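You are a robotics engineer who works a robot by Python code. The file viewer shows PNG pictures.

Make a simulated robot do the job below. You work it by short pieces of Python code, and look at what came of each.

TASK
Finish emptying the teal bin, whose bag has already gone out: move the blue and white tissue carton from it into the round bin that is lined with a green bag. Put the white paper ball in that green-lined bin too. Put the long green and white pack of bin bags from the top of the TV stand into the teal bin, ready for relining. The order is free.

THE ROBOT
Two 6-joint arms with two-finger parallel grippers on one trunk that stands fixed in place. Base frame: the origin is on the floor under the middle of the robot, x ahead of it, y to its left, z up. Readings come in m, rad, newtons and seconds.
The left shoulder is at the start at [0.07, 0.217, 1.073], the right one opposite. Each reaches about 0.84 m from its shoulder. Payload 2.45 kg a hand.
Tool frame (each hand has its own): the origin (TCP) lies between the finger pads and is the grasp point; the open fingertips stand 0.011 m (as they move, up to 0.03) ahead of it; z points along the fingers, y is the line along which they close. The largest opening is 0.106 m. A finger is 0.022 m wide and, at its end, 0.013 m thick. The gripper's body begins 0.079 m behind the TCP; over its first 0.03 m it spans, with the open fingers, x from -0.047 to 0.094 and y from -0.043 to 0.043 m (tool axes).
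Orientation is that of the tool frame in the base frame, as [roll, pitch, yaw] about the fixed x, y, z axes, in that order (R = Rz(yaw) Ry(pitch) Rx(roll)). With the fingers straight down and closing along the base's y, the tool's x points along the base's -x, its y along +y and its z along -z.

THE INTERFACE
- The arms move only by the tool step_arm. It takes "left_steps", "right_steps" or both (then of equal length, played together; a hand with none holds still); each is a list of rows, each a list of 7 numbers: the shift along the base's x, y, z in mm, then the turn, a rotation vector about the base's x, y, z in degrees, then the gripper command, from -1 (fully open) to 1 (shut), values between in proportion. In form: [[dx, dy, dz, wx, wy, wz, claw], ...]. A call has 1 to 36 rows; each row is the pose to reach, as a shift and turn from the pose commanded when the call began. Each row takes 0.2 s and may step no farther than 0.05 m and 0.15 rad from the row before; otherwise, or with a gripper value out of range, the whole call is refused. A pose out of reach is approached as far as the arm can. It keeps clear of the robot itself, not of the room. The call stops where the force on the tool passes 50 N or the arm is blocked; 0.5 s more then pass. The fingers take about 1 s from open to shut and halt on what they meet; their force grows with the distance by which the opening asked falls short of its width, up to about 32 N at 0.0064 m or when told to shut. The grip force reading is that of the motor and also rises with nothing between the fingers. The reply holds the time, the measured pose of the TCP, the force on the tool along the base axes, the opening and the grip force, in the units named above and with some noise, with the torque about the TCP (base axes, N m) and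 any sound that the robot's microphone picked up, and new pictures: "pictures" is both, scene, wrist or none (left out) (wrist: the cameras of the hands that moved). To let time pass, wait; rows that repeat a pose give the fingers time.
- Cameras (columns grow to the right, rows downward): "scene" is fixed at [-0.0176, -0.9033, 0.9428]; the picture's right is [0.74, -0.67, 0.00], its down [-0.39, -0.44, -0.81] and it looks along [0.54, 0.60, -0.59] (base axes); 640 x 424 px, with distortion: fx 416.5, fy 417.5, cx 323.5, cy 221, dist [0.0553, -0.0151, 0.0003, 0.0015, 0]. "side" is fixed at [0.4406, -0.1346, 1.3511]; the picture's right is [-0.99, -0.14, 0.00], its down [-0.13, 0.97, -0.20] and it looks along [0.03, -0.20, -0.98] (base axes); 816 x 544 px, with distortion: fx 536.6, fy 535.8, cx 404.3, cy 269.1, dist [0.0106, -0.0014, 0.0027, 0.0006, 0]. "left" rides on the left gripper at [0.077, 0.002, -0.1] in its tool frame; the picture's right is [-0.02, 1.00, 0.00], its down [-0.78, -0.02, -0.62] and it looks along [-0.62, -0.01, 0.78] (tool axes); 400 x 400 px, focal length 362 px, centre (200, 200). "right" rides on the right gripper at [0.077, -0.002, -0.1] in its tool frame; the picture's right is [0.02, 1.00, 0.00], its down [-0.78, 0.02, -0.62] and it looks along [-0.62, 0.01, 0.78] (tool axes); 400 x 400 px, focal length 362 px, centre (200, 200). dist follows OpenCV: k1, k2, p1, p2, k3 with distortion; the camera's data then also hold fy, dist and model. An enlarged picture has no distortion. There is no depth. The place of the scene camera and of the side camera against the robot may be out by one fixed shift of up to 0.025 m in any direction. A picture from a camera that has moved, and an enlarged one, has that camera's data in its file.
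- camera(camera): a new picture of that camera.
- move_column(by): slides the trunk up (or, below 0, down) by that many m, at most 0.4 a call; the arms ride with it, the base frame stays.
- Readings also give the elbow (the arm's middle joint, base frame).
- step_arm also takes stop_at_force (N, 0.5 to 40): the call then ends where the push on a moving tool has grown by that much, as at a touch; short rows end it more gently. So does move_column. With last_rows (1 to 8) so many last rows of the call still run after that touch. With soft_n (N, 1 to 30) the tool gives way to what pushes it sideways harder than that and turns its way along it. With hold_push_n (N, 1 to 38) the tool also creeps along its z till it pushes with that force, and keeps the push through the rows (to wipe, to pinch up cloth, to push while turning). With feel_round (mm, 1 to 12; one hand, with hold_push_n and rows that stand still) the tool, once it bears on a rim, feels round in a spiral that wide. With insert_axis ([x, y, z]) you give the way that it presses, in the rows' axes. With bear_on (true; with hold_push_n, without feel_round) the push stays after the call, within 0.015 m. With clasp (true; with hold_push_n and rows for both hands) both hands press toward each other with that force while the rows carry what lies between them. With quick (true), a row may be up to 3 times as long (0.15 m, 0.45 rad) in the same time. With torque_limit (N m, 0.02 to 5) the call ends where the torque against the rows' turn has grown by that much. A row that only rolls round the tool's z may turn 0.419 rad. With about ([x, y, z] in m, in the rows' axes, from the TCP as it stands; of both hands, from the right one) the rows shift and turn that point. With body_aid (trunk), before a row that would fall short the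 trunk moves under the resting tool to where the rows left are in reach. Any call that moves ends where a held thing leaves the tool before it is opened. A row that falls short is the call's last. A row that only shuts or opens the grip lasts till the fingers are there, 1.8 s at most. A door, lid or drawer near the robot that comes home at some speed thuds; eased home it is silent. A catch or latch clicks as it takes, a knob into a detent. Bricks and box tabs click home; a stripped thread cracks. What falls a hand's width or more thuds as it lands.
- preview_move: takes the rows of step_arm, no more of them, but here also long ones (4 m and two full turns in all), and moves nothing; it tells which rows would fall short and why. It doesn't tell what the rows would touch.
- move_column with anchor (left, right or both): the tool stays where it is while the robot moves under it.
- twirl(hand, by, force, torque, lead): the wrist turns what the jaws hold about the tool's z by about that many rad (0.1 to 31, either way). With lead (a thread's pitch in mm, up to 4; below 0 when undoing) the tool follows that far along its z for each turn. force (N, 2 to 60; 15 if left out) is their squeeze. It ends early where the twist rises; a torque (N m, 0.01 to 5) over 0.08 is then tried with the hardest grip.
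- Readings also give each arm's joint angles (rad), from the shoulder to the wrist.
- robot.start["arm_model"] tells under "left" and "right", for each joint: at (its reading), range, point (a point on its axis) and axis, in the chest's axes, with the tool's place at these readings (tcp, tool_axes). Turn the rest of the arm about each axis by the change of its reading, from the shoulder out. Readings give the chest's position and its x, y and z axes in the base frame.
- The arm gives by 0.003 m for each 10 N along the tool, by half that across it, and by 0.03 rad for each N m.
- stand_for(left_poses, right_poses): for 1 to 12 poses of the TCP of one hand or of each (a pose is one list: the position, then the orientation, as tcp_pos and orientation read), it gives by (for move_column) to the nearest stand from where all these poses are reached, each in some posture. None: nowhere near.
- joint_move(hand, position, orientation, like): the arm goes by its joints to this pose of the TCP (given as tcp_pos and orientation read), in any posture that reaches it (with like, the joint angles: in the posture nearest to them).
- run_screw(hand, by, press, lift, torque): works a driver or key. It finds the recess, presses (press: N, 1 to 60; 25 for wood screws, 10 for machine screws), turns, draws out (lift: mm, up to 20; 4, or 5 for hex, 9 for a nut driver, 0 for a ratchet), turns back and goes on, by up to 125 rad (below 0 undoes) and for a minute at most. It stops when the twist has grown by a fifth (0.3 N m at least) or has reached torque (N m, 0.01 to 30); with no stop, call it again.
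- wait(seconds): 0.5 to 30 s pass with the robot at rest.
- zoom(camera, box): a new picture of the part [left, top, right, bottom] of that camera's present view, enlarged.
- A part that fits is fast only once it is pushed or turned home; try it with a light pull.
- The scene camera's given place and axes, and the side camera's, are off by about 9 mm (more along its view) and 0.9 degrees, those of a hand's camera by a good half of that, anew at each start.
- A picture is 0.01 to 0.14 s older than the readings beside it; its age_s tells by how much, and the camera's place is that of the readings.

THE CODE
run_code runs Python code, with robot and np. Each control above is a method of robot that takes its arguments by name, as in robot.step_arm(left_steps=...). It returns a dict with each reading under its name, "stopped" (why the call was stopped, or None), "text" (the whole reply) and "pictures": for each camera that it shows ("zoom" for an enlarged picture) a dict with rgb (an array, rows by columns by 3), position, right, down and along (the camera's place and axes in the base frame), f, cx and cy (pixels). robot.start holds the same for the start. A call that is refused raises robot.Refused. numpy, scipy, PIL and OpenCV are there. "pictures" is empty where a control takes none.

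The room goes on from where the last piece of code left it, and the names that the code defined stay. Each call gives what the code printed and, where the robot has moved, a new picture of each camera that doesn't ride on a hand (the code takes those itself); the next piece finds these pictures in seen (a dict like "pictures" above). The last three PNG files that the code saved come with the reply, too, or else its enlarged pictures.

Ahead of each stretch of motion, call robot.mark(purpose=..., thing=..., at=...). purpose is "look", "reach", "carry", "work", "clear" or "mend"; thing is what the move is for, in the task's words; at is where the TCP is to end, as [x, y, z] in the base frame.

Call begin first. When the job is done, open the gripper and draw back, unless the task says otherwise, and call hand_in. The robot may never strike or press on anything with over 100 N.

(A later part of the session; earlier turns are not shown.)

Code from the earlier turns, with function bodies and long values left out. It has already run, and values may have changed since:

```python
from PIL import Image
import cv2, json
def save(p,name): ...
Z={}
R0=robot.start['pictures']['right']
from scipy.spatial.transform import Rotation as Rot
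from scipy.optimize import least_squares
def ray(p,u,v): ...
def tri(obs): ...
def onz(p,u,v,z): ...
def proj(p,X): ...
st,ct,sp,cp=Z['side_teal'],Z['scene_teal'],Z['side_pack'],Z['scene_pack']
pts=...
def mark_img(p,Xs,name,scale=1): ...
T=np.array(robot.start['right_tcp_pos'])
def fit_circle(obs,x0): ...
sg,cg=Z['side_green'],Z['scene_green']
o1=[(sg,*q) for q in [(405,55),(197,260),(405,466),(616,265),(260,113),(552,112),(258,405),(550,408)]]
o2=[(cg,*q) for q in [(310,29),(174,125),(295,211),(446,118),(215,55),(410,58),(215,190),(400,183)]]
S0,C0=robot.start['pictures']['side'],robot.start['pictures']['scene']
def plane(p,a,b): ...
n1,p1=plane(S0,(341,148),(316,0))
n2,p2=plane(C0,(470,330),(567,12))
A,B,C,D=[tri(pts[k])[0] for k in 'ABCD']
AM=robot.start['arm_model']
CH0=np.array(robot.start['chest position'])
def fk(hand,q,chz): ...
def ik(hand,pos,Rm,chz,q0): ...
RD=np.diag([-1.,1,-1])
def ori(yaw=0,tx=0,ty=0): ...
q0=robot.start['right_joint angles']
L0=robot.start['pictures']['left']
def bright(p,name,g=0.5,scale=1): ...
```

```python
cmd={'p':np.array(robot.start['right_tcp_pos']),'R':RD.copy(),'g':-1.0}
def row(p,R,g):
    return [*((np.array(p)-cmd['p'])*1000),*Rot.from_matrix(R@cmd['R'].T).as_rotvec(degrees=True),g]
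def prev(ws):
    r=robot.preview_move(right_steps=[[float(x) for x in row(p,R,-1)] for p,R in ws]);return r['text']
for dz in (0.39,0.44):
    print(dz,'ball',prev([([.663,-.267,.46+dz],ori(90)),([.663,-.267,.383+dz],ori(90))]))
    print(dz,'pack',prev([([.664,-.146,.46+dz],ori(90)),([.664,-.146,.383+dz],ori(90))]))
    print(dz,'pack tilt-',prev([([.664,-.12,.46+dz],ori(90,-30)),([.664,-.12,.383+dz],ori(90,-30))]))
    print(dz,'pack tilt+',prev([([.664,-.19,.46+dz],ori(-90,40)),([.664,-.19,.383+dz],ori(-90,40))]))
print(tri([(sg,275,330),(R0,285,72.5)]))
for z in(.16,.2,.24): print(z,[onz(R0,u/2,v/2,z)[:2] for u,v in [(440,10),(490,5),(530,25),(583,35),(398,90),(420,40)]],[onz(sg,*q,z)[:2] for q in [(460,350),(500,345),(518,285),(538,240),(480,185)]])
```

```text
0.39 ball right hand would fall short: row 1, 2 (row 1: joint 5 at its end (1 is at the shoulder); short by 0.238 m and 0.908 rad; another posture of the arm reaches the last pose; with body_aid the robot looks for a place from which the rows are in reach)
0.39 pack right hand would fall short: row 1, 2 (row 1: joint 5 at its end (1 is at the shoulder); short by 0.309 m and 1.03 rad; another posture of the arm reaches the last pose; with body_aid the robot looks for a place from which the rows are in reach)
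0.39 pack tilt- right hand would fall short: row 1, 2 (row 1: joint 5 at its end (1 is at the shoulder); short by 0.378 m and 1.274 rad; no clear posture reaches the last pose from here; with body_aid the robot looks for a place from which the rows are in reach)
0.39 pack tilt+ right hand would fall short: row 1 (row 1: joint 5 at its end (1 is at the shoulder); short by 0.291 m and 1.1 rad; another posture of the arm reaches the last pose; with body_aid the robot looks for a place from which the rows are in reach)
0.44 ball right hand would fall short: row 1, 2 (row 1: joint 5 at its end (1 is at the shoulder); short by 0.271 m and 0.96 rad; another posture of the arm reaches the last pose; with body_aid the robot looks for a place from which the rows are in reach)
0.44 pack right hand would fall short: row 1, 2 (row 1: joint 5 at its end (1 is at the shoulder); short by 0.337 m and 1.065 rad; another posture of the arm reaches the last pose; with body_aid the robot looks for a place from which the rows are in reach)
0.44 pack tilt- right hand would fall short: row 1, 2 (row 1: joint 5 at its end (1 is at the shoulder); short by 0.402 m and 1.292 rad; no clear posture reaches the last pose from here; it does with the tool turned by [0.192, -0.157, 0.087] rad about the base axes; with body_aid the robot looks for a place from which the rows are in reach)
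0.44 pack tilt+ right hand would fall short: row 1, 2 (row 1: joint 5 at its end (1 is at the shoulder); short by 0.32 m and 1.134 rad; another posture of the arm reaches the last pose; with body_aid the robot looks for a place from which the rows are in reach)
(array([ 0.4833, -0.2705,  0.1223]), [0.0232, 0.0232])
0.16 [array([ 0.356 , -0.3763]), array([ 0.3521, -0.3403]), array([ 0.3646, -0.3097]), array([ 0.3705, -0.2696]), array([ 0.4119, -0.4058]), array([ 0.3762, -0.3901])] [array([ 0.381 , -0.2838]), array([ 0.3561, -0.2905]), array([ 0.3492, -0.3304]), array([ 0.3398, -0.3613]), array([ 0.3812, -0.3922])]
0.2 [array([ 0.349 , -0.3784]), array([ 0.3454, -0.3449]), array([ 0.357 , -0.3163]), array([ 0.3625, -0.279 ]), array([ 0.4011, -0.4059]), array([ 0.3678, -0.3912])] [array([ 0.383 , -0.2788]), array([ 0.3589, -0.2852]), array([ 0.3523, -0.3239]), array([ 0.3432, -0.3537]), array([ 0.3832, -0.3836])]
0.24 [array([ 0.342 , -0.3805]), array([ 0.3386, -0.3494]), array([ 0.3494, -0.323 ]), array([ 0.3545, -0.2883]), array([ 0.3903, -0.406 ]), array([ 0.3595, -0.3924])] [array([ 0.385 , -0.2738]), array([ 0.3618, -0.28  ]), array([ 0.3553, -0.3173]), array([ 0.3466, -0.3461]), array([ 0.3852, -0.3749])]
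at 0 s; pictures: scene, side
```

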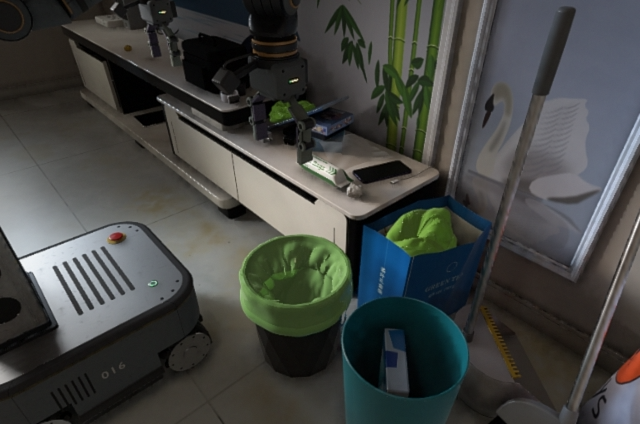

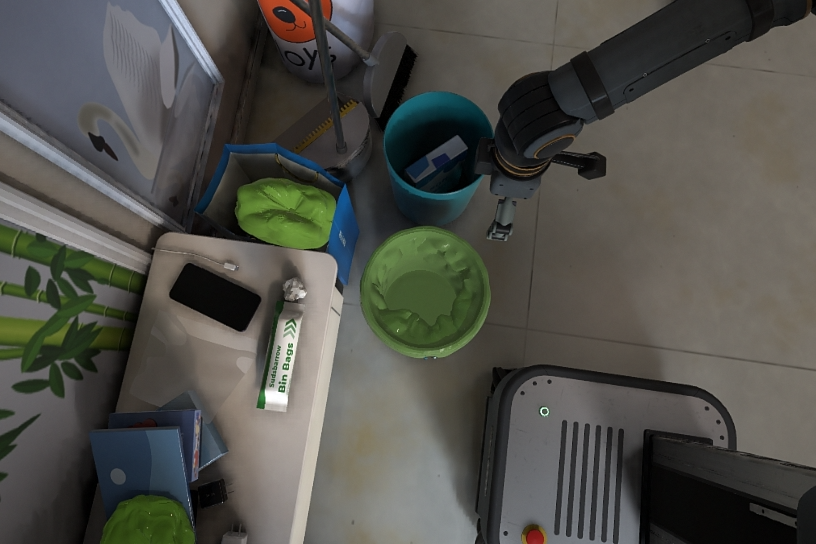

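```python
def chain(ws,chz,q,n=8,pr=True):
    out=[];p0,R0_=ws[0]
    for p1,R1 in ws[1:]:
        rv=Rot.from_matrix(R1@R0_.T).as_rotvec()
        for t in np.linspace(0,1,n+1)[1:]:
            p=np.array(p0)*(1-t)+np.array(p1)*t;R=Rot.from_rotvec(rv*t).as_matrix()@R0_
            q,e=ik('right',p,R,chz,q);out.append((q,e))
            if pr: print(p.round(3),q.round(2),round(e,4))
        p0,R0_=p1,R1
    return out
chain([(T,RD),([.663,-.267,.85],ori(90))],1.0736,q0)
for via in ([.37,-.35,.645],[.42,-.33,.66],[.45,-.34,.68]):
  for dz in (0.39,):
    print(via,dz,'ball',prev([(via,ori(20)),([.663,-.267,.46+dz],ori(90)),([.663,-.267,.383+dz],ori(90))]))
via=[.37,-.35,.645]
for dz in (0.39,0.44):
    print(dz,'pack',prev([(via,ori(20)),([.664,-.146,.46+dz],ori(90)),([.664,-.146,.383+dz],ori(90))]))
    print(dz,'pack tilt-',prev([(via,ori(20)),([.664,-.12,.46+dz],ori(90,-30)),([.664,-.12,.383+dz],ori(90,-30))]))
    print(dz,'pack tilt+',prev([(via,ori(0)),([.664,-.19,.46+dz],ori(-90,40)),([.664,-.19,.383+dz],ori(-90,40))]))
```

```text
[ 0.375 -0.388  0.671] [-0.24  1.    0.    1.96  0.96 -1.55  0.12] 0.0
[ 0.416 -0.371  0.696] [ 0.    0.76  0.    1.89  0.79 -1.81 -0.17] 0.0
[ 0.457 -0.354  0.722] [ 0.21  0.57  0.    1.8   0.61 -1.97 -0.45] 0.0
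[ 0.499 -0.336  0.748] [ 0.35  0.46  0.    1.71  0.5  -2.01 -0.71] 0.0102
[ 0.54  -0.319  0.773] [ 0.51  0.35  0.    1.58  0.38 -2.01 -0.97] 0.0202
[ 0.581 -0.302  0.799] [ 0.7   0.23  0.    1.36  0.22 -2.01 -1.22] 0.0213
[ 0.622 -0.284  0.824] [ 0.93  0.15  0.    1.09  0.1  -2.01 -1.45] 0.0097
[ 0.663 -0.267  0.85 ] [ 1.14  0.09  0.    0.8   0.04 -1.94 -1.64] 0.0
[0.37, -0.35, 0.645] 0.39 ball right hand would fall short: row 2, 3 (row 2: joint 5 at its end (1 is at the shoulder); short by 0.245 m and 0.82 rad; another posture of the arm reaches the last pose; with body_aid the robot looks for a place from which the rows are in reach)
[0.42, -0.33, 0.66] 0.39 ball right hand would fall short: row 2, 3 (row 2: joint 5 at its end (1 is at the shoulder); short by 0.231 m and 0.908 rad; another posture of the arm reaches the last pose; with body_aid the robot looks for a place from which the rows are in reach)
[0.45, -0.34, 0.68] 0.39 ball right hand would fall short: row 2, 3 (row 2: joint 5 at its end (1 is at the shoulder); short by 0.217 m and 0.942 rad; another posture of the arm reaches the last pose; with body_aid the robot looks for a place from which the rows are in reach)
0.39 pack right hand would fall short: row 2, 3 (row 2: joint 5 at its end (1 is at the shoulder); short by 0.306 m and 0.908 rad; another posture of the arm reaches the last pose; with body_aid the robot looks for a place from which the rows are in reach)
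0.39 pack tilt- right hand would fall short: row 2, 3 (row 2: joint 5 at its end (1 is at the shoulder); short by 0.356 m and 1.1 rad; no clear posture reaches the last pose from here; with body_aid the robot looks for a place from which the rows are in reach)
0.39 pack tilt+ right hand would fall short: row 2, 3 (row 2: joint 5 at its end (1 is at the shoulder); short by 0.294 m and 1.257 rad; another posture of the arm reaches the last pose; with body_aid the robot looks for a place from which the rows are in reach)
0.44 pack right hand would fall short: row 2, 3 (row 2: joint 5 at its end (1 is at the shoulder); short by 0.339 m and 0.942 rad; another posture of the arm reaches the last pose; with body_aid the robot looks for a place from which the rows are in reach)
0.44 pack tilt- right hand would fall short: row 2, 3 (row 2: joint 5 at its end (1 is at the shoulder); short by 0.385 m and 1.117 rad; no clear posture reaches the last pose from here; it does with the tool turned by [0.192, -0.157, 0.087] rad about the base axes; with body_aid the robot looks for a place from which the rows are in reach)
0.44 pack tilt+ right hand would fall short: row 2, 3 (row 2: joint 5 at its end (1 is at the shoulder); short by 0.327 m and 1.309 rad; another posture of the arm reaches the last pose; with body_aid the robot looks for a place from which the rows are in reach)
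at 0 s; pictures: scene, side
```

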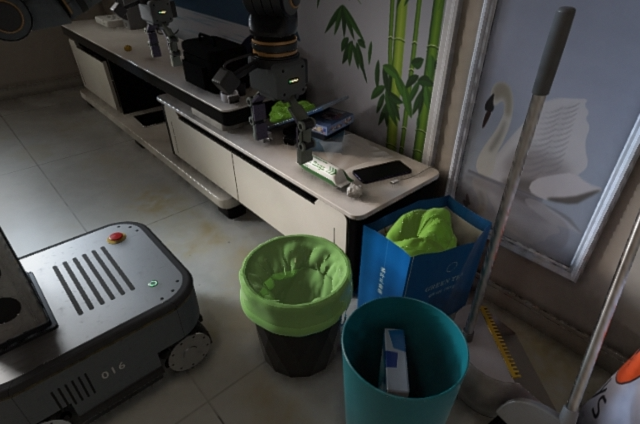

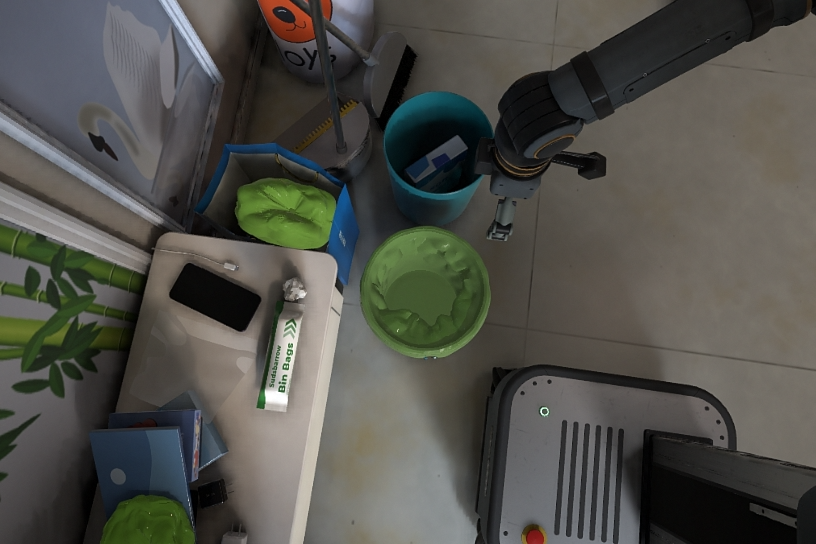

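```python
from scipy.interpolate import PchipInterpolator
def G(w): return float(np.clip(1-2*w/0.106,-1,1))
def plan(ws,vmax=0.036,wmax=0.11,start=None,nmin=3):
    """ws: list of (p,R,g); smooth path through them, eased at both ends"""
    s0=start or (cmd['p'],cmd['R'],cmd['g'])
    ws=[s0]+list(ws)
    Y=np.array([np.r_[p,Rot.from_matrix(R@s0[1].T).as_rotvec(),g] for p,R,g in ws])
    def cost(Y):
        d=np.diff(Y,axis=0);Rs=Rot.from_rotvec(Y[:,3:6])
        return np.maximum(np.maximum(np.linalg.norm(d[:,:3],axis=1)/vmax,(Rs[1:]*Rs[:-1].inv()).magnitude()/wmax),1e-6)
    s=np.r_[0,np.cumsum(cost(Y))];f=PchipInterpolator(s,Y)
    ss=np.linspace(0,s[-1],600);L=np.r_[0,np.cumsum(cost(f(ss)))]
    n=max(nmin,int(np.ceil(L[-1]+2)))
    v=np.minimum(np.minimum(np.arange(1,n+1),np.arange(n,0,-1))/3,1);u=np.cumsum(v)/v.sum()*L[-1]
    out=f(np.interp(u,L,ss))
    return [(y[:3],Rot.from_rotvec(y[3:6]).as_matrix()@s0[1],float(np.clip(y[6],-1,1))) for y in out]
def rows(path): return [[float(x) for x in row(*w)] for w in path]
last=robot.start
def check(path,chz=None,q=None,every=1):
    chz=chz or last['chest position'][2];q=last['right_joint angles'] if q is None else q
    for i,(p,R,g) in enumerate(path):
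        q,e=ik('right',p,R,chz,q)
        if i%every==0 or i==len(path)-1 or e>1e-4: print(i,p.round(3),q.round(2),round(e,4),'elbow',fk('right',q,chz)[2][3].round(3))
    return q
def Rm(r): return Rot.from_euler('xyz',r['right_orientation']).as_matrix()
def brief(r):
    print('stopped',r['stopped'],'t',r['clock'])
    for k in ('right_tcp_pos','right_orientation','right_contact_force','right_finger_gap','right_grip_force','right_joint angles','left_tcp_pos','left_elbow','left_contact_force','chest position'):
        if k in r: print(' ',k,r[k])
def go(path,**kw):
    global last
    r=robot.step_arm(right_steps=rows(path),**kw);last={**last,**r}
    if r['stopped']: cmd.update(p=np.array(r['right_tcp_pos']),R=Rm(r));print(r['text'])
    else: cmd.update(p=np.array(path[-1][0]),R=path[-1][1],g=path[-1][2]);brief(r)
    print(' err',np.array(r['right_tcp_pos'])-path[-1][0],Rot.from_matrix(Rm(r)@path[-1][1].T).as_rotvec(degrees=True))
    return r
def col(by,**kw):
    global last
    r=robot.move_column(by=by,**kw);last={**last,**r};brief(r)
    if r['stopped']: cmd['p']=np.array(r['right_tcp_pos']);print(r['text'])
    elif not kw.get('anchor'): cmd['p']=cmd['p']+[0,0,by]
    return r
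P1=plan([([.52,-.325,.725],ori(48,0,-9),G(.088)),([.663,-.267,.815],ori(90,0,-3),G(.072))])
q=check(P1);print(robot.preview_move(right_steps=rows(P1))['text'])
dz=0.358
full=P1[1::2]+[P1[-1],(np.array([.663,-.267,.383+dz]),ori(90,0,-3),0),(np.array([.655,-.272,.425+dz]),ori(88,0,-5),0),(np.array([.55,-.31,.41+dz]),ori(55,0,-14),0),(np.array([.46,-.34,.33+dz]),ori(20,-4,-8),0),(np.array([.446,-.36,.22+dz]),ori(12,-8,0),0),(np.array([.446,-.375,.12+dz]),ori(12,-12,0),0),(np.array([.44,-.35,.33+dz]),ori(15,-5,-3),0),(np.array([.435,-.48,.36+dz]),ori(30,-5,-3),0),(np.array([.432,-.62,.33+dz]),ori(42),0),(np.array([.432,-.62,.22+dz]),ori(42),0)]
print(robot.preview_move(right_steps=rows(full))['text'])
```

```text
0 [ 0.342 -0.402  0.648] [-0.49  1.27  0.    1.99  1.09 -1.23  0.39] 0.0 elbow [ 0.054 -0.501  0.982]
1 [ 0.358 -0.395  0.654] [-0.39  1.13  0.    1.99  1.   -1.36  0.29] 0.0 elbow [ 0.05  -0.486  0.946]
2 [ 0.381 -0.385  0.662] [-0.27  0.97  0.    1.98  0.89 -1.49  0.13] 0.0 elbow [ 0.055 -0.463  0.905]
3 [ 0.405 -0.374  0.672] [-0.16  0.84  0.    1.96  0.79 -1.59 -0.02] 0.0 elbow [ 0.069 -0.439  0.875]
4 [ 0.428 -0.364  0.681] [-0.06  0.73  0.    1.93  0.7  -1.67 -0.18] 0.0 elbow [ 0.088 -0.416  0.852]
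5 [ 0.451 -0.354  0.692] [ 0.04  0.63  0.    1.89  0.62 -1.74 -0.33] 0.0 elbow [ 0.109 -0.393  0.836]
6 [ 0.474 -0.344  0.702] [ 0.13  0.54  0.    1.84  0.54 -1.79 -0.48] 0.0 elbow [ 0.133 -0.371  0.826]
7 [ 0.497 -0.335  0.713] [ 0.22  0.47  0.    1.79  0.48 -1.83 -0.63] 0.0 elbow [ 0.158 -0.351  0.822]
8 [ 0.519 -0.325  0.725] [ 0.31  0.4   0.    1.72  0.41 -1.86 -0.77] 0.0 elbow [ 0.183 -0.333  0.823]
9 [ 0.541 -0.316  0.736] [ 0.4   0.34  0.    1.64  0.36 -1.89 -0.91] 0.0 elbow [ 0.208 -0.316  0.828]
10 [ 0.563 -0.307  0.749] [ 0.5   0.29  0.    1.56  0.3  -1.91 -1.04] 0.0 elbow [ 0.233 -0.301  0.838]
11 [ 0.584 -0.299  0.761] [ 0.59  0.24  0.    1.46  0.25 -1.92 -1.17] 0.0 elbow [ 0.257 -0.287  0.851]
12 [ 0.604 -0.29   0.774] [ 0.69  0.2   0.    1.35  0.19 -1.93 -1.3 ] 0.0 elbow [ 0.279 -0.275  0.868]
13 [ 0.624 -0.282  0.788] [ 0.79  0.16  0.    1.22  0.15 -1.92 -1.41] 0.0 elbow [ 0.301 -0.264  0.889]
14 [ 0.644 -0.274  0.801] [ 0.9   0.13  0.    1.08  0.1  -1.91 -1.53] 0.0 elbow [ 0.321 -0.254  0.915]
15 [ 0.657 -0.269  0.81 ] [ 0.98  0.11  0.    0.96  0.07 -1.89 -1.6 ] 0.0 elbow [ 0.334 -0.248  0.936]
16 [ 0.663 -0.267  0.815] [ 1.03  0.1   0.    0.89  0.06 -1.87 -1.63] 0.0 elbow [ 0.34  -0.245  0.947]
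every row is in reach
every row is in reach
at 0 s; pictures: scene, side
```

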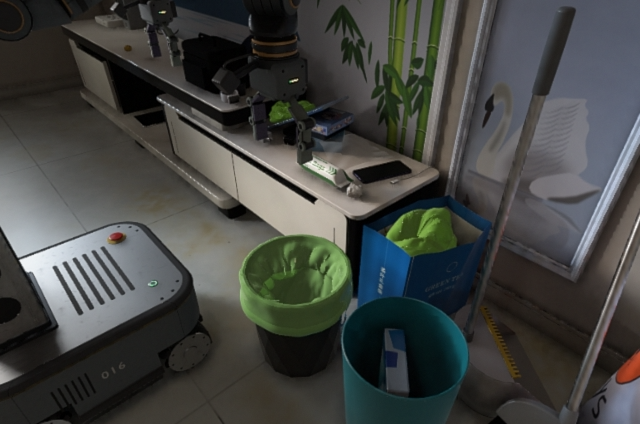

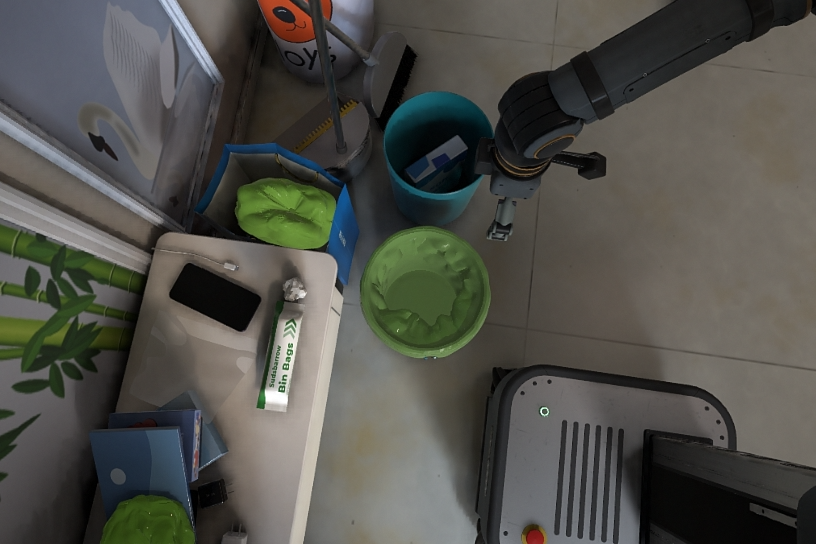

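```python
robot.mark(purpose='reach',thing='white paper ball',at=[.663,-.267,.383])
r=go(P1,pictures='wrist');R1=r['pictures']['right']
if not r['stopped']:
    R1z=robot.zoom(camera='right',box=[80,0,300,220])['pictures']['zoom']
    r=col(-0.358)
    R2=robot.camera(camera='right')['pictures']['right']
    bright(R1z,'a.png',0.8,2);bright(R2,'b.png',0.8,2)
    Z['scene_h2']=robot.zoom(camera='scene',box=[290,110,440,210])['pictures']['zoom'];bright(Z['scene_h2'],'c.png',0.7)
```

```text
stopped None t 4.7
  right_tcp_pos [0.661, -0.2665, 0.8156]
  right_orientation [-3.088, -0.003, -1.572]
  right_contact_force [-0.8, 0.1, 0.2]
  right_finger_gap 0.0715
  right_grip_force 0.1
  right_joint angles [1.011, 0.094, 0.0, 0.944, 0.054, -1.899, -1.63]
  left_tcp_pos [0.4225, 0.2169, 0.646]
  left_elbow [0.105, 0.2192, 0.7754]
  left_contact_force [0.2, 0.7, -1.3]
  chest position [0.0037, 0.0001, 1.0728]
 err [-0.002   0.0005  0.0006] [-0.1719 -0.0705 -0.0689]
stopped None t 9.7
  right_tcp_pos [0.6603, -0.2668, 0.4592]
  right_orientation [-3.088, -0.003, -1.572]
  right_contact_force [-0.5, 0.7, -0.2]
  right_finger_gap 0.0715
  right_grip_force 0.1
  right_joint angles [1.016, 0.094, 0.0, 0.939, 0.054, -1.899, -1.632]
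  left_tcp_pos [0.422, 0.2166, 0.2887]
  left_elbow [0.1077, 0.2151, 0.4198]
  left_contact_force [0.0, 0.0, 0.1]
  chest position [0.0026, 0.0005, 0.7145]
at 10 s; pictures: scene, side, a.png, b.png, c.png
```

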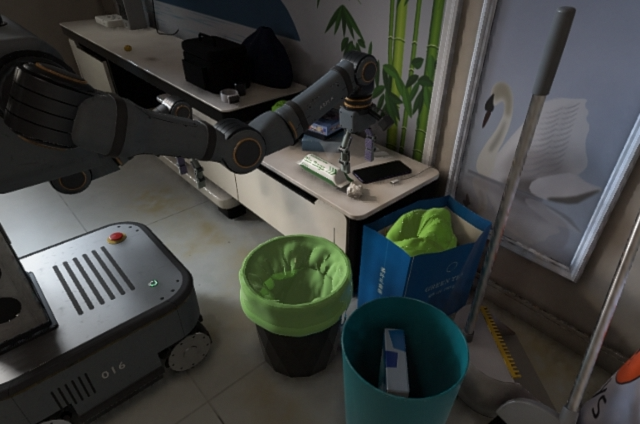

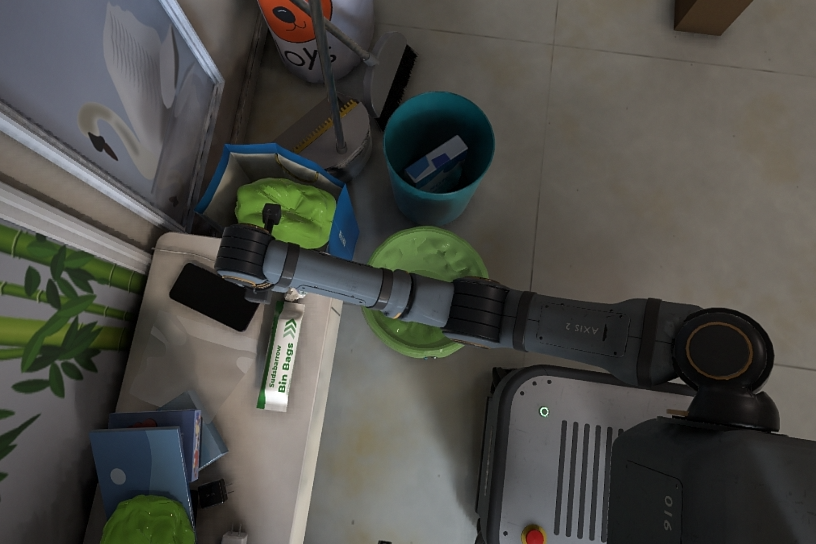

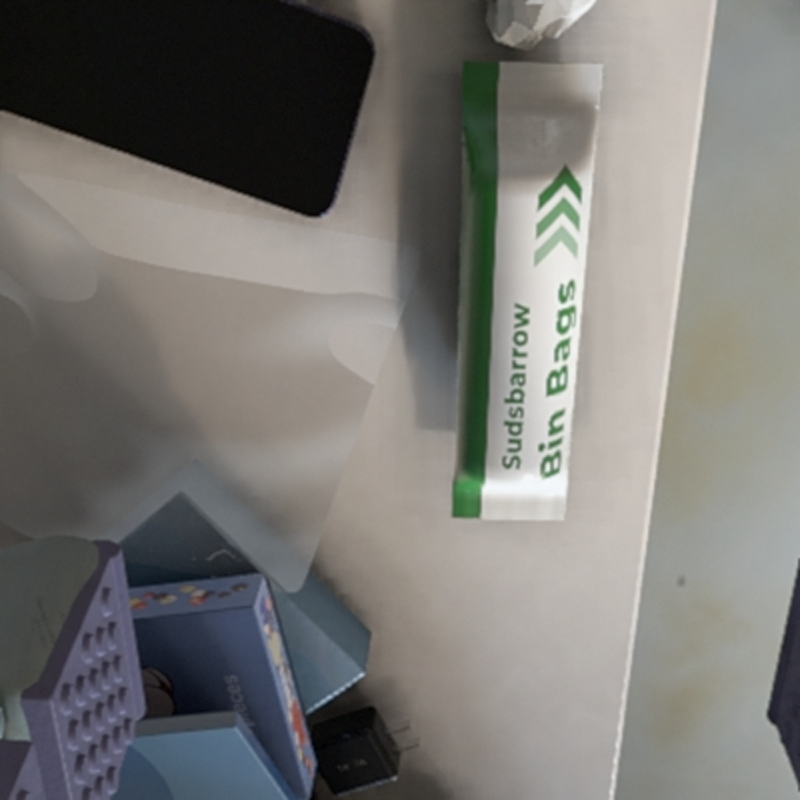

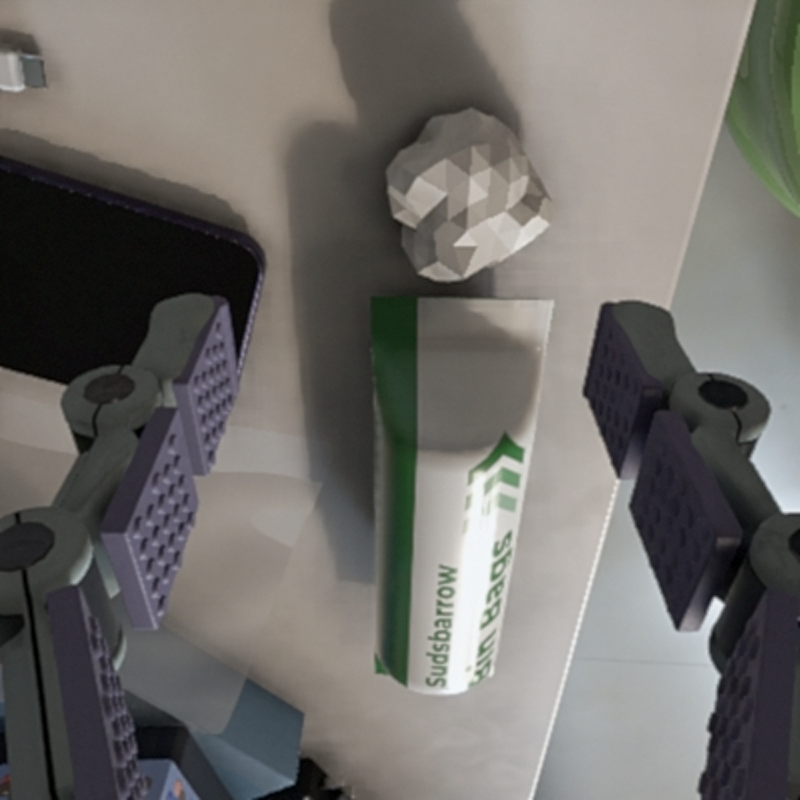

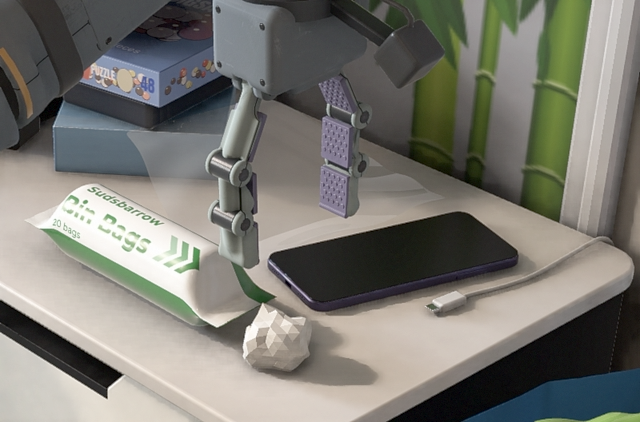

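```python
H0=(np.array(robot.start['right_tcp_pos']),Rm(robot.start));H2=(np.array(last['right_tcp_pos']),Rm(last))
def kind(p):
    if np.allclose(p['position'],S0['position'],atol=1e-3): return 'side'
    if np.allclose(p['position'],C0['position'],atol=1e-3): return 'scene'
    return 'hand'
def corr(p,x):
    k=kind(p);o={'side':0,'scene':6,'hand':12}[k];M=np.array([p['right'],p['down'],p['along']]).T
    q=dict(p);q['position']=p['position']+M@x[o:o+3]+(x[18:21] if k!='hand' else 0)
    M2=M@Rot.from_rotvec(x[o+3:o+6]).as_matrix();q['right'],q['down'],q['along']=M2.T
    return q
h2=Z['scene_h2']
pts['pk1']+=[(R1z,301,32),(R2,276.5,150),(Z['r_ball'],182,131)]
pts['pk2']+=[(R1z,232,31),(R2,185.5,148.5),(Z['r_ball'],166,196.5)]
pts['pk3']+=[(R1z,282.5,260)]
pts['pk4']=[(sp,329,484),(R1z,226,259),(R2,187.5,336.5)]
pts['ball']+=[(R2,233.5,97.5)]
pts['usb']=[(sp,267,10),(Z['scene_ball'],464,187),(Z['r_ball'],51,264),(R2,22,36)]
pts['arrow']=[(Z['side_ball'],361,430),(Z['scene_ball'],157,136),(Z['r_ball'],246,180),(R2,252,216),(R1z,284,82)]
pts['gbtn']=[(S0,544,411),(C0,153,283)]
fing=[(R0,54,169,H0,1,-1,0),(R0,69,216,H0,-1,-1,0),(R0,359,172.5,H0,1,1,0),(R0,343,218,H0,-1,1,0),
(R2,113,149.5,H2,1,-1,1),(R2,119,194,H2,-1,-1,1),(R2,302,152.5,H2,1,1,1),(R2,291.5,195,H2,-1,1,1),
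(Z['scene_hand'],203,319,H0,1,1,0),(Z['scene_hand'],240,308,H0,-1,1,0),(h2,319,206,H2,-1,-1,1),(h2,346,217,H2,1,-1,1)]
def bundle():
    names=list(pts);X0=np.array([tri(pts[k])[0] for k in names])
    def res(x,detail=False):
        out=[];X=x[22:].reshape(-1,3)
        def e(p,u,v,P):
            q=corr(p,x);o,d=ray(q,u,v);w=P-o;w=w-d*(w@d);return w
        for k,P in zip(names,X):
            for p,u,v in pts[k]:
                w=e(p,u,v,P);out+=list(w/(0.002 if k in('ball',) else 0.001))
                if detail: print(k,kind(p),(w*1000).round(1))
        for p,u,v,H,sx,sy,i in fing:
            P=H[0]+H[1]@np.array([sx*0.0105,sy*(0.053,0.0358)[i],(0.011,x[21])[i]])
            w=e(p,u,v,P);out+=list(w/0.001)
            if detail: print('f',kind(p),(w*1000).round(1))
        sg_=np.r_[[.005,.005,.008],[.009]*3,[.005,.005,.008],[.009]*3,[.003,.003,.004],[.006]*3,[.012]*3]
        return np.r_[out,x[:21]/sg_,(x[21]-0.023)/0.004]
    r=least_squares(res,np.r_[np.zeros(21),0.023,X0.ravel()])
    print('cost',r.cost,'max',np.abs(r.fun).max(),r.x[:22])
    return r.x[:22],dict(zip(names,r.x[22:].reshape(-1,3)))
cal,PX=bundle()
for k,v in PX.items(): print(k,v)
K=lambda p:corr(p,cal)
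bz=PX['ball'][2]
print([onz(K(R2),u/2,v/2,bz) for u,v in[(386,185),(551,208),(470,108),(445,282)]])
print('phone',onz(K(R2),132,130,.356),onz(K(R2),120,115,.356))
```

```text
cost 43.901975756461866 max 2.3560743590112025 [ 0.0022  0.0053 -0.0037 -0.0043  0.0044 -0.016   0.0065  0.0039 -0.006
  0.0144 -0.017  -0.0032 -0.0034 -0.005   0.0012  0.0075  0.0063 -0.0034
 -0.0052 -0.0133 -0.0085  0.0206]
A [ 0.3862 -0.6855  0.2331]
B [ 0.3588 -0.6567  0.2316]
C [ 0.4621 -0.5585  0.2334]
D [ 0.4899 -0.5871  0.2323]
ball [ 0.6489 -0.2691  0.3678]
pk1 [ 0.6224 -0.2436  0.376 ]
pk2 [ 0.6739 -0.242   0.3775]
pk3 [ 0.6198 -0.0536  0.3783]
usb [ 0.7625 -0.2943  0.3582]
pk4 [ 0.6713 -0.0522  0.3791]
arrow [ 0.6338 -0.2132  0.3999]
gbtn [ 0.1427 -0.12    0.2532]
[array([ 0.6711, -0.2709,  0.3678]), array([ 0.6259, -0.2667,  0.3678]), array([ 0.6502, -0.292 ,  0.3678]), array([ 0.6532, -0.2424,  0.3678])]
phone [ 0.7094 -0.2405  0.356 ] [ 0.7159 -0.2502  0.356 ]
at 10 s; pictures: none, as the robot has not moved
```

```python
def sync(): cmd['p']=np.array(last['right_tcp_pos'])
sync()
Rb=ori(90,0,-3);pb=np.array([.648,-.269,.3855])
robot.mark(purpose='reach',thing='white paper ball',at=pb.tolist())
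P=plan([([.649,-.269,.42],Rb,G(.072)),(pb,Rb,G(.072))],vmax=0.022)
r=go(P,pictures='wrist')
bright(r['pictures']['right'],'a.png',0.8,2)
if not r['stopped'] and np.linalg.norm(r['right_contact_force'])<4:
    r=go([(pb,Rb,G(.031))],pictures='wrist')
    bright(r['pictures']['right'],'b.png',0.8,2)
bright(robot.zoom(camera='scene',box=[300,140,420,220])['pictures']['zoom'],'c.png',0.7)
```

```text
stopped None t 11.4
  right_tcp_pos [0.6481, -0.2668, 0.3844]
  right_orientation [-3.09, -0.005, -1.57]
  right_contact_force [-0.2, -0.1, -0.6]
  right_finger_gap 0.0715
  right_grip_force 0.1
  right_joint angles [0.874, 0.099, 0.0, 0.956, 0.065, -1.777, -1.63]
  left_tcp_pos [0.4214, 0.2183, 0.288]
  left_elbow [0.1097, 0.218, 0.4192]
  left_contact_force [0.8, 0.4, 0.4]
  chest position [0.0026, 0.0005, 0.7145]
 err [ 0.0001  0.0022 -0.0011] [-0.2865  0.0438  0.0455]
stopped None t 12.9
  right_tcp_pos [0.6486, -0.2678, 0.3862]
  right_orientation [-3.09, -0.007, -1.57]
  right_contact_force [0.2, -0.3, 2.7]
  right_finger_gap 0.0336
  right_grip_force 11.6
  right_joint angles [0.88, 0.098, 0.0, 0.948, 0.063, -1.775, -1.63]
  left_tcp_pos [0.4214, 0.2183, 0.2879]
  left_elbow [0.1081, 0.216, 0.4188]
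  left_contact_force [-0.6, 0.1, -0.3]
  chest position [0.0023, 0.0005, 0.7145]
 err [0.0006 0.0012 0.0007] [-0.4011  0.0438  0.0455]
at 13 s; pictures: scene, side, a.png, b.png, c.png
```

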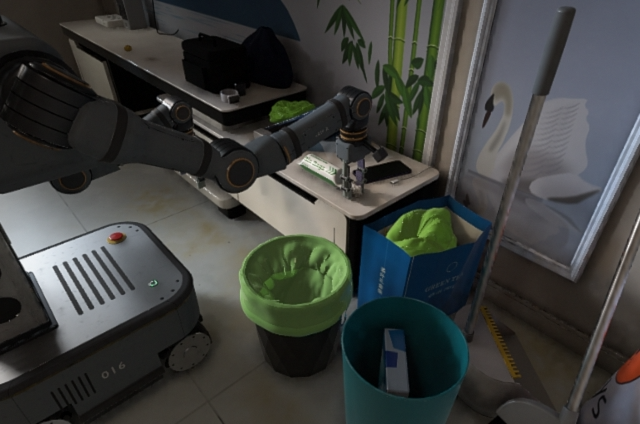

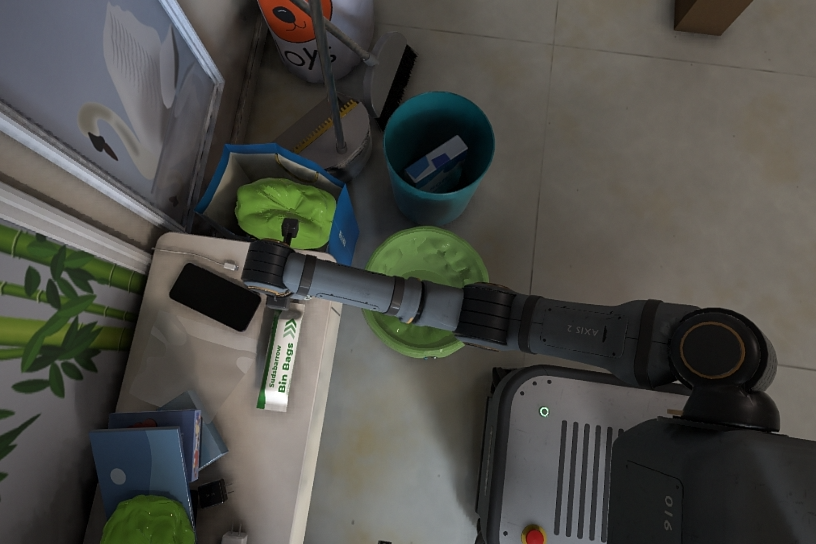

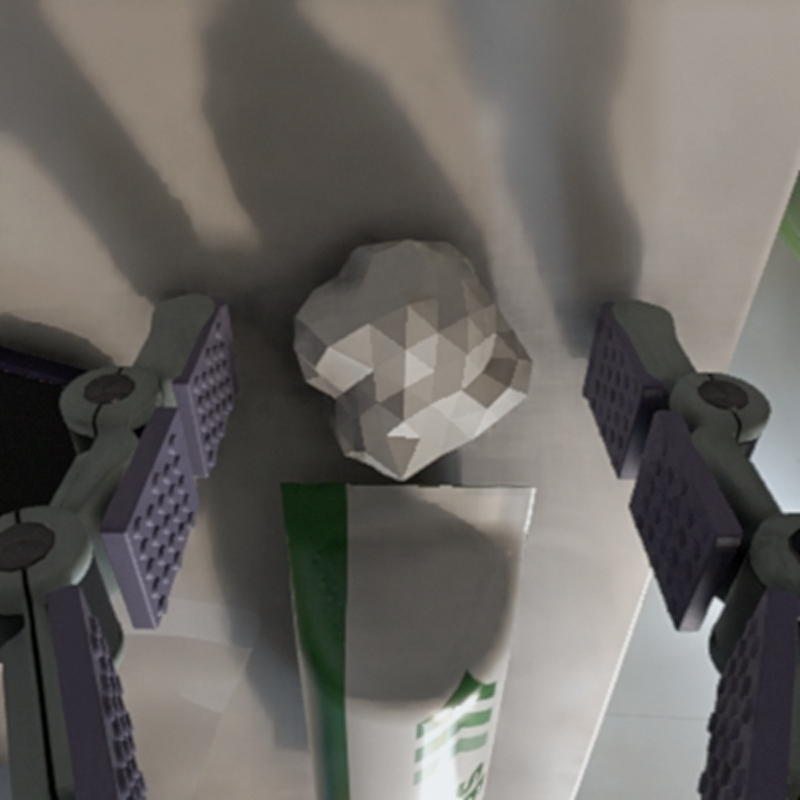

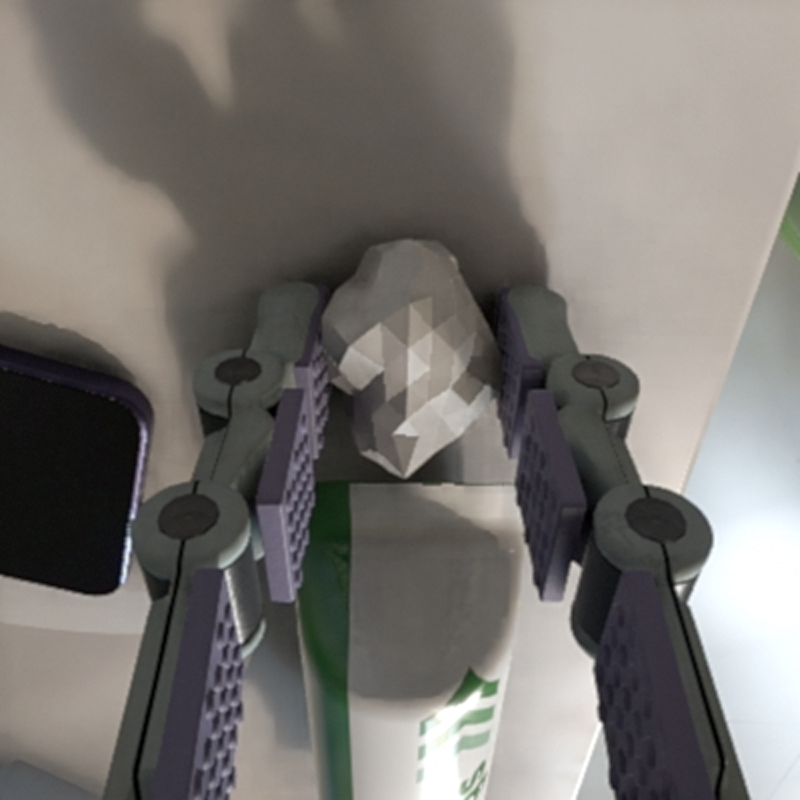

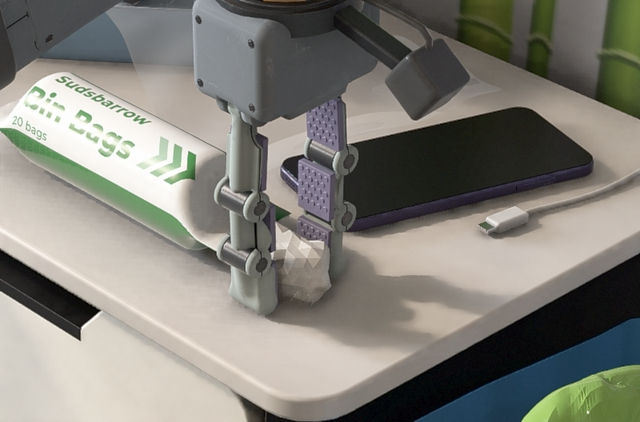

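```python
o1=[(K(st),*q) for q in [(405,41),(204,220),(420,413),(598,200),(278,82),(540,93),(250,340),(540,362)]]
o2=[(K(ct),*q) for q in [(128,170),(290,39),(514,215),(350,348),(200,296),(450,95),(470,310),(180,75)]]
o3=[(K(R0),u/2,v/2) for u,v in [(90,329),(226,190),(200,282),(0,314)]]
TE=fit_circle(o1+o2+o3,[.43,-.6,.3,.11]);print('teal',TE);TE=TE[0]
o1=[(K(sg),*q) for q in [(405,55),(197,260),(405,466),(616,265),(260,113),(552,112),(258,405),(550,408)]]
o2=[(K(cg),*q) for q in [(310,29),(174,125),(295,211),(446,118),(215,55),(410,58),(215,190),(400,183)]]
GR=fit_circle(o1+o2,[.43,-.3,.3,.11]);print('green inner',GR);GR=GR[0]
FL=fit_circle([(K(sg),*q) for q in [(395,193),(270,310),(518,285),(310,228),(480,222)]]+[(K(R0),u/2,v/2) for u,v in [(490,153),(398,95),(583,45),(435,137),(555,120)]],[.42,-.32,.02,.09]);print('floor',FL)
print('teal bottom',[np.linalg.norm(onz(K(st),*q,0)[:2]-TE[:2]).round(4) for q in [(375,527),(270,480),(480,490),(320,514),(430,519)]])
fs=[(275,330),(320,331),(360,335),(385,352),(430,388),(460,350),(500,345),(518,285),(538,240),(520,205),(480,160),(400,135),(320,150),(280,200),(262,260)]
for z in (.17,.21): print(z,np.array([onz(K(sg),*q,z)[:2] for q in fs]).round(3).tolist())
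def box(x0,x1,y0,y1,z0,z1): return [[x,y,z] for x in(x0,x1) for y in(y0,y1) for z in(z0,z1)]
HAND=np.array(box(-.035,.035,-.043,.043,-.14,-.079)+box(-.058,-.03,-.023,.023,-.16,-.105)+box(.077,.077,-.016,.016,-.1,-.145)+box(.099,.099,-.016,.016,-.11,-.125))
def handpts(p,R): return HAND@R.T+p
pg=np.array([.437,-.379,.115]);Rg=ori(14,-13,0)
hp=handpts(pg,Rg);print(np.c_[hp,np.linalg.norm(hp[:,:2]-GR[:2],axis=1)].round(3))
mark_img(K(sg),np.r_[hp,[pg]],'a.png');mark_img(K(R0),np.r_[hp,[pg]],'b.png',2);mark_img(K(cg),np.r_[hp,[pg]],'c.png')
```

```text
teal (array([ 0.4259, -0.6341,  0.2918,  0.1163]), np.float64(0.002039268931387117))
green inner (array([ 0.4098, -0.322 ,  0.2803,  0.1198]), np.float64(0.0034365572469478994))
floor (array([ 0.4065, -0.3237,  0.0259,  0.0882]), np.float64(0.0021798522186958075))
teal bottom [np.float64(0.1007), np.float64(0.1011), np.float64(0.1047), np.float64(0.0998), np.float64(0.1022)]
0.17 [[0.483, -0.282], [0.455, -0.285], [0.43, -0.287], [0.413, -0.278], [0.382, -0.26], [0.366, -0.287], [0.342, -0.294], [0.336, -0.333], [0.327, -0.364], [0.341, -0.384], [0.37, -0.41], [0.424, -0.418], [0.473, -0.401], [0.493, -0.364], [0.498, -0.324]]
0.21 [[0.482, -0.277], [0.454, -0.28], [0.43, -0.282], [0.413, -0.274], [0.383, -0.256], [0.369, -0.282], [0.345, -0.288], [0.339, -0.327], [0.33, -0.356], [0.344, -0.376], [0.373, -0.401], [0.424, -0.409], [0.472, -0.392], [0.491, -0.357], [0.496, -0.318]]
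[[ 0.481 -0.38   0.259  0.092]
 [ 0.481 -0.394  0.199  0.101]
 [ 0.461 -0.299  0.24   0.056]
 [ 0.461 -0.312  0.181  0.052]
 [ 0.413 -0.396  0.263  0.074]
 [ 0.413 -0.41   0.203  0.088]
 [ 0.393 -0.315  0.244  0.019]
 [ 0.393 -0.329  0.184  0.018]
 [ 0.499 -0.351  0.273  0.094]
 [ 0.499 -0.363  0.219  0.098]
 [ 0.488 -0.308  0.263  0.079]
 [ 0.488 -0.32   0.209  0.078]
 [ 0.472 -0.358  0.274  0.071]
 [ 0.472 -0.37   0.221  0.078]
 [ 0.461 -0.314  0.264  0.051]
 [ 0.461 -0.327  0.211  0.051]
 [ 0.366 -0.39   0.22   0.081]
 [ 0.366 -0.38   0.264  0.072]
 [ 0.358 -0.36   0.213  0.064]
 [ 0.358 -0.349  0.257  0.058]
 [ 0.366 -0.39   0.22   0.081]
 [ 0.366 -0.38   0.264  0.072]
 [ 0.358 -0.36   0.213  0.064]
 [ 0.358 -0.349  0.257  0.058]
 [ 0.345 -0.393  0.231  0.096]
 [ 0.345 -0.389  0.246  0.094]
 [ 0.337 -0.362  0.224  0.083]
 [ 0.337 -0.359  0.239  0.082]
 [ 0.345 -0.393  0.231  0.096]
 [ 0.345 -0.389  0.246  0.094]
 [ 0.337 -0.362  0.224  0.083]
 [ 0.337 -0.359  0.239  0.082]]
at 13 s; pictures: a.png, b.png, c.png
```

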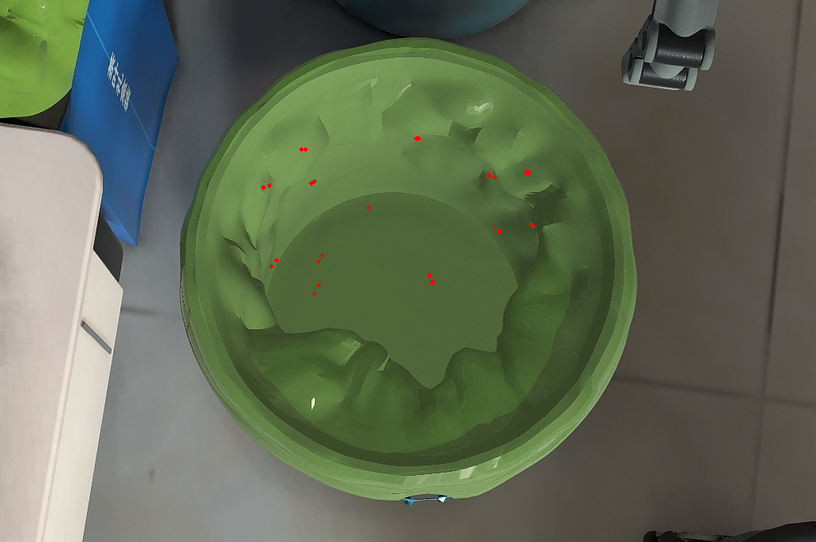

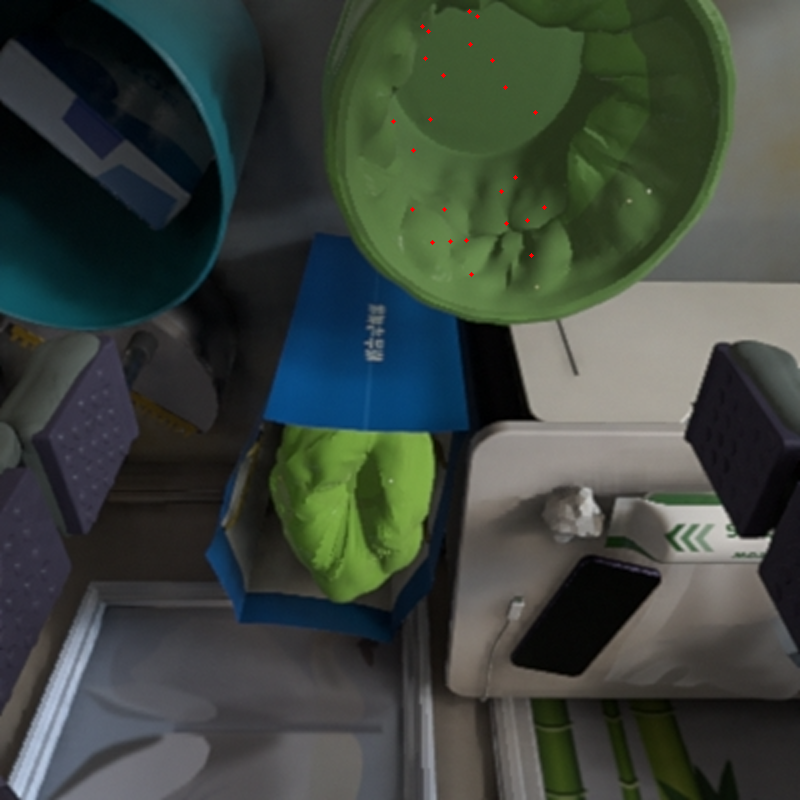

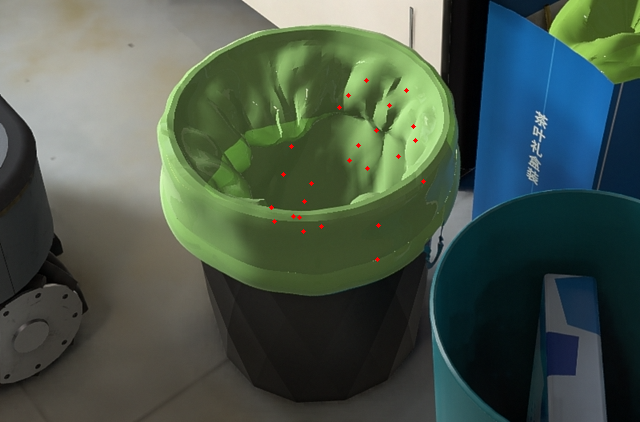

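```python
g=G(.031)
pg=np.array([.432,-.377,.125]);Rg=ori(14,-17,0)
P=plan([([.643,-.272,.418],ori(89,0,-4),g),([.555,-.302,.412],ori(58,0,-14),g),([.462,-.332,.345],ori(26,-4,-11),g),([.433,-.352,.25],ori(14,-10,-2),g),([.432,-.371,.16],ori(14,-15.5,0),g)])
check(P,every=2);t=robot.preview_move(right_steps=rows(P+[(pg,Rg,g)]))['text'];print(t)
if t.startswith('every'):
    robot.mark(purpose='carry',thing='white paper ball',at=pg.tolist())
    r=go(P,pictures='wrist');bright(r['pictures']['right'],'a.png',0.7,2)
    if not r['stopped']:
        r=go(plan([(pg,Rg,g)]),stop_at_force=4,pictures='wrist');bright(r['pictures']['right'],'b.png',0.7,2)
    bright(robot.zoom(camera='scene',box=[200,180,400,340])['pictures']['zoom'],'c.png',0.7)
```

```text
0 [ 0.647 -0.27   0.397] [ 0.88  0.11  0.    0.98  0.07 -1.8  -1.63] 0.0 elbow [ 0.318 -0.248  0.55 ]
2 [ 0.625 -0.279  0.417] [ 0.76  0.15  0.    1.25  0.14 -1.89 -1.5 ] 0.0 elbow [ 0.294 -0.262  0.522]
4 [ 0.593 -0.29   0.415] [ 0.59  0.22  0.    1.51  0.24 -1.9  -1.26] 0.0 elbow [ 0.256 -0.283  0.491]
6 [ 0.559 -0.301  0.412] [ 0.45  0.3   0.    1.7   0.32 -1.9  -0.99] 0.0 elbow [ 0.22  -0.305  0.472]
8 [ 0.523 -0.312  0.401] [ 0.32  0.38  0.    1.83  0.37 -1.9  -0.73] 0.0 elbow [ 0.186 -0.326  0.462]
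10 [ 0.486 -0.322  0.374] [ 0.17  0.46  0.    1.93  0.42 -1.86 -0.46] 0.0 elbow [ 0.145 -0.348  0.457]
12 [ 0.454 -0.336  0.33 ] [ 0.03  0.5   0.    1.94  0.43 -1.77 -0.23] 0.0 elbow [ 0.108 -0.361  0.456]
14 [ 0.434 -0.349  0.264] [ 0.01  0.39  0.    1.78  0.23 -1.73 -0.2 ] 0.0 elbow [ 0.102 -0.329  0.44 ]
16 [ 0.432 -0.364  0.195] [ 0.03  0.29  0.    1.55  0.06 -1.57 -0.25] 0.0 elbow [ 0.109 -0.303  0.432]
18 [ 0.432 -0.371  0.16 ] [ 0.05  0.26  0.    1.42 -0.01 -1.46 -0.26] 0.0 elbow [ 0.115 -0.293  0.429]
every row is in reach
stopped None t 17.9
  right_tcp_pos [0.4316, -0.3708, 0.159]
  right_orientation [-2.881, -0.07, -2.902]
  right_contact_force [-0.6, 0.5, 0.1]
  right_finger_gap 0.0336
  right_grip_force 10.7
  right_joint angles [0.051, 0.258, 0.0, 1.419, -0.014, -1.471, -0.26]
  left_tcp_pos [0.4215, 0.2183, 0.2879]
  left_elbow [0.1081, 0.216, 0.4188]
  left_contact_force [0.0, -0.1, 0.1]
  chest position [0.0025, -0.0006, 0.7141]
 err [-0.0004  0.0002 -0.001 ] [0.0544 0.3259 0.2091]
stopped None t 20.0
  right_tcp_pos [0.4316, -0.3782, 0.1253]
  right_orientation [-2.855, -0.066, -2.905]
  right_contact_force [-0.1, -0.1, -0.6]
  right_finger_gap 0.0336
  right_grip_force 11.1
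  right_joint angles [0.077, 0.236, 0.0, 1.276, -0.061, -1.344, -0.25]
  left_tcp_pos [0.4214, 0.2182, 0.2879]
  left_elbow [0.1081, 0.216, 0.4188]
  left_contact_force [0.5, 0.3, 0.0]
  chest position [0.0025, -0.0006, 0.7141]
 err [-0.0004 -0.0012  0.0003] [ 0.1633 -0.2431  0.1379]
at 20 s; pictures: scene, side, a.png, b.png, c.png
```

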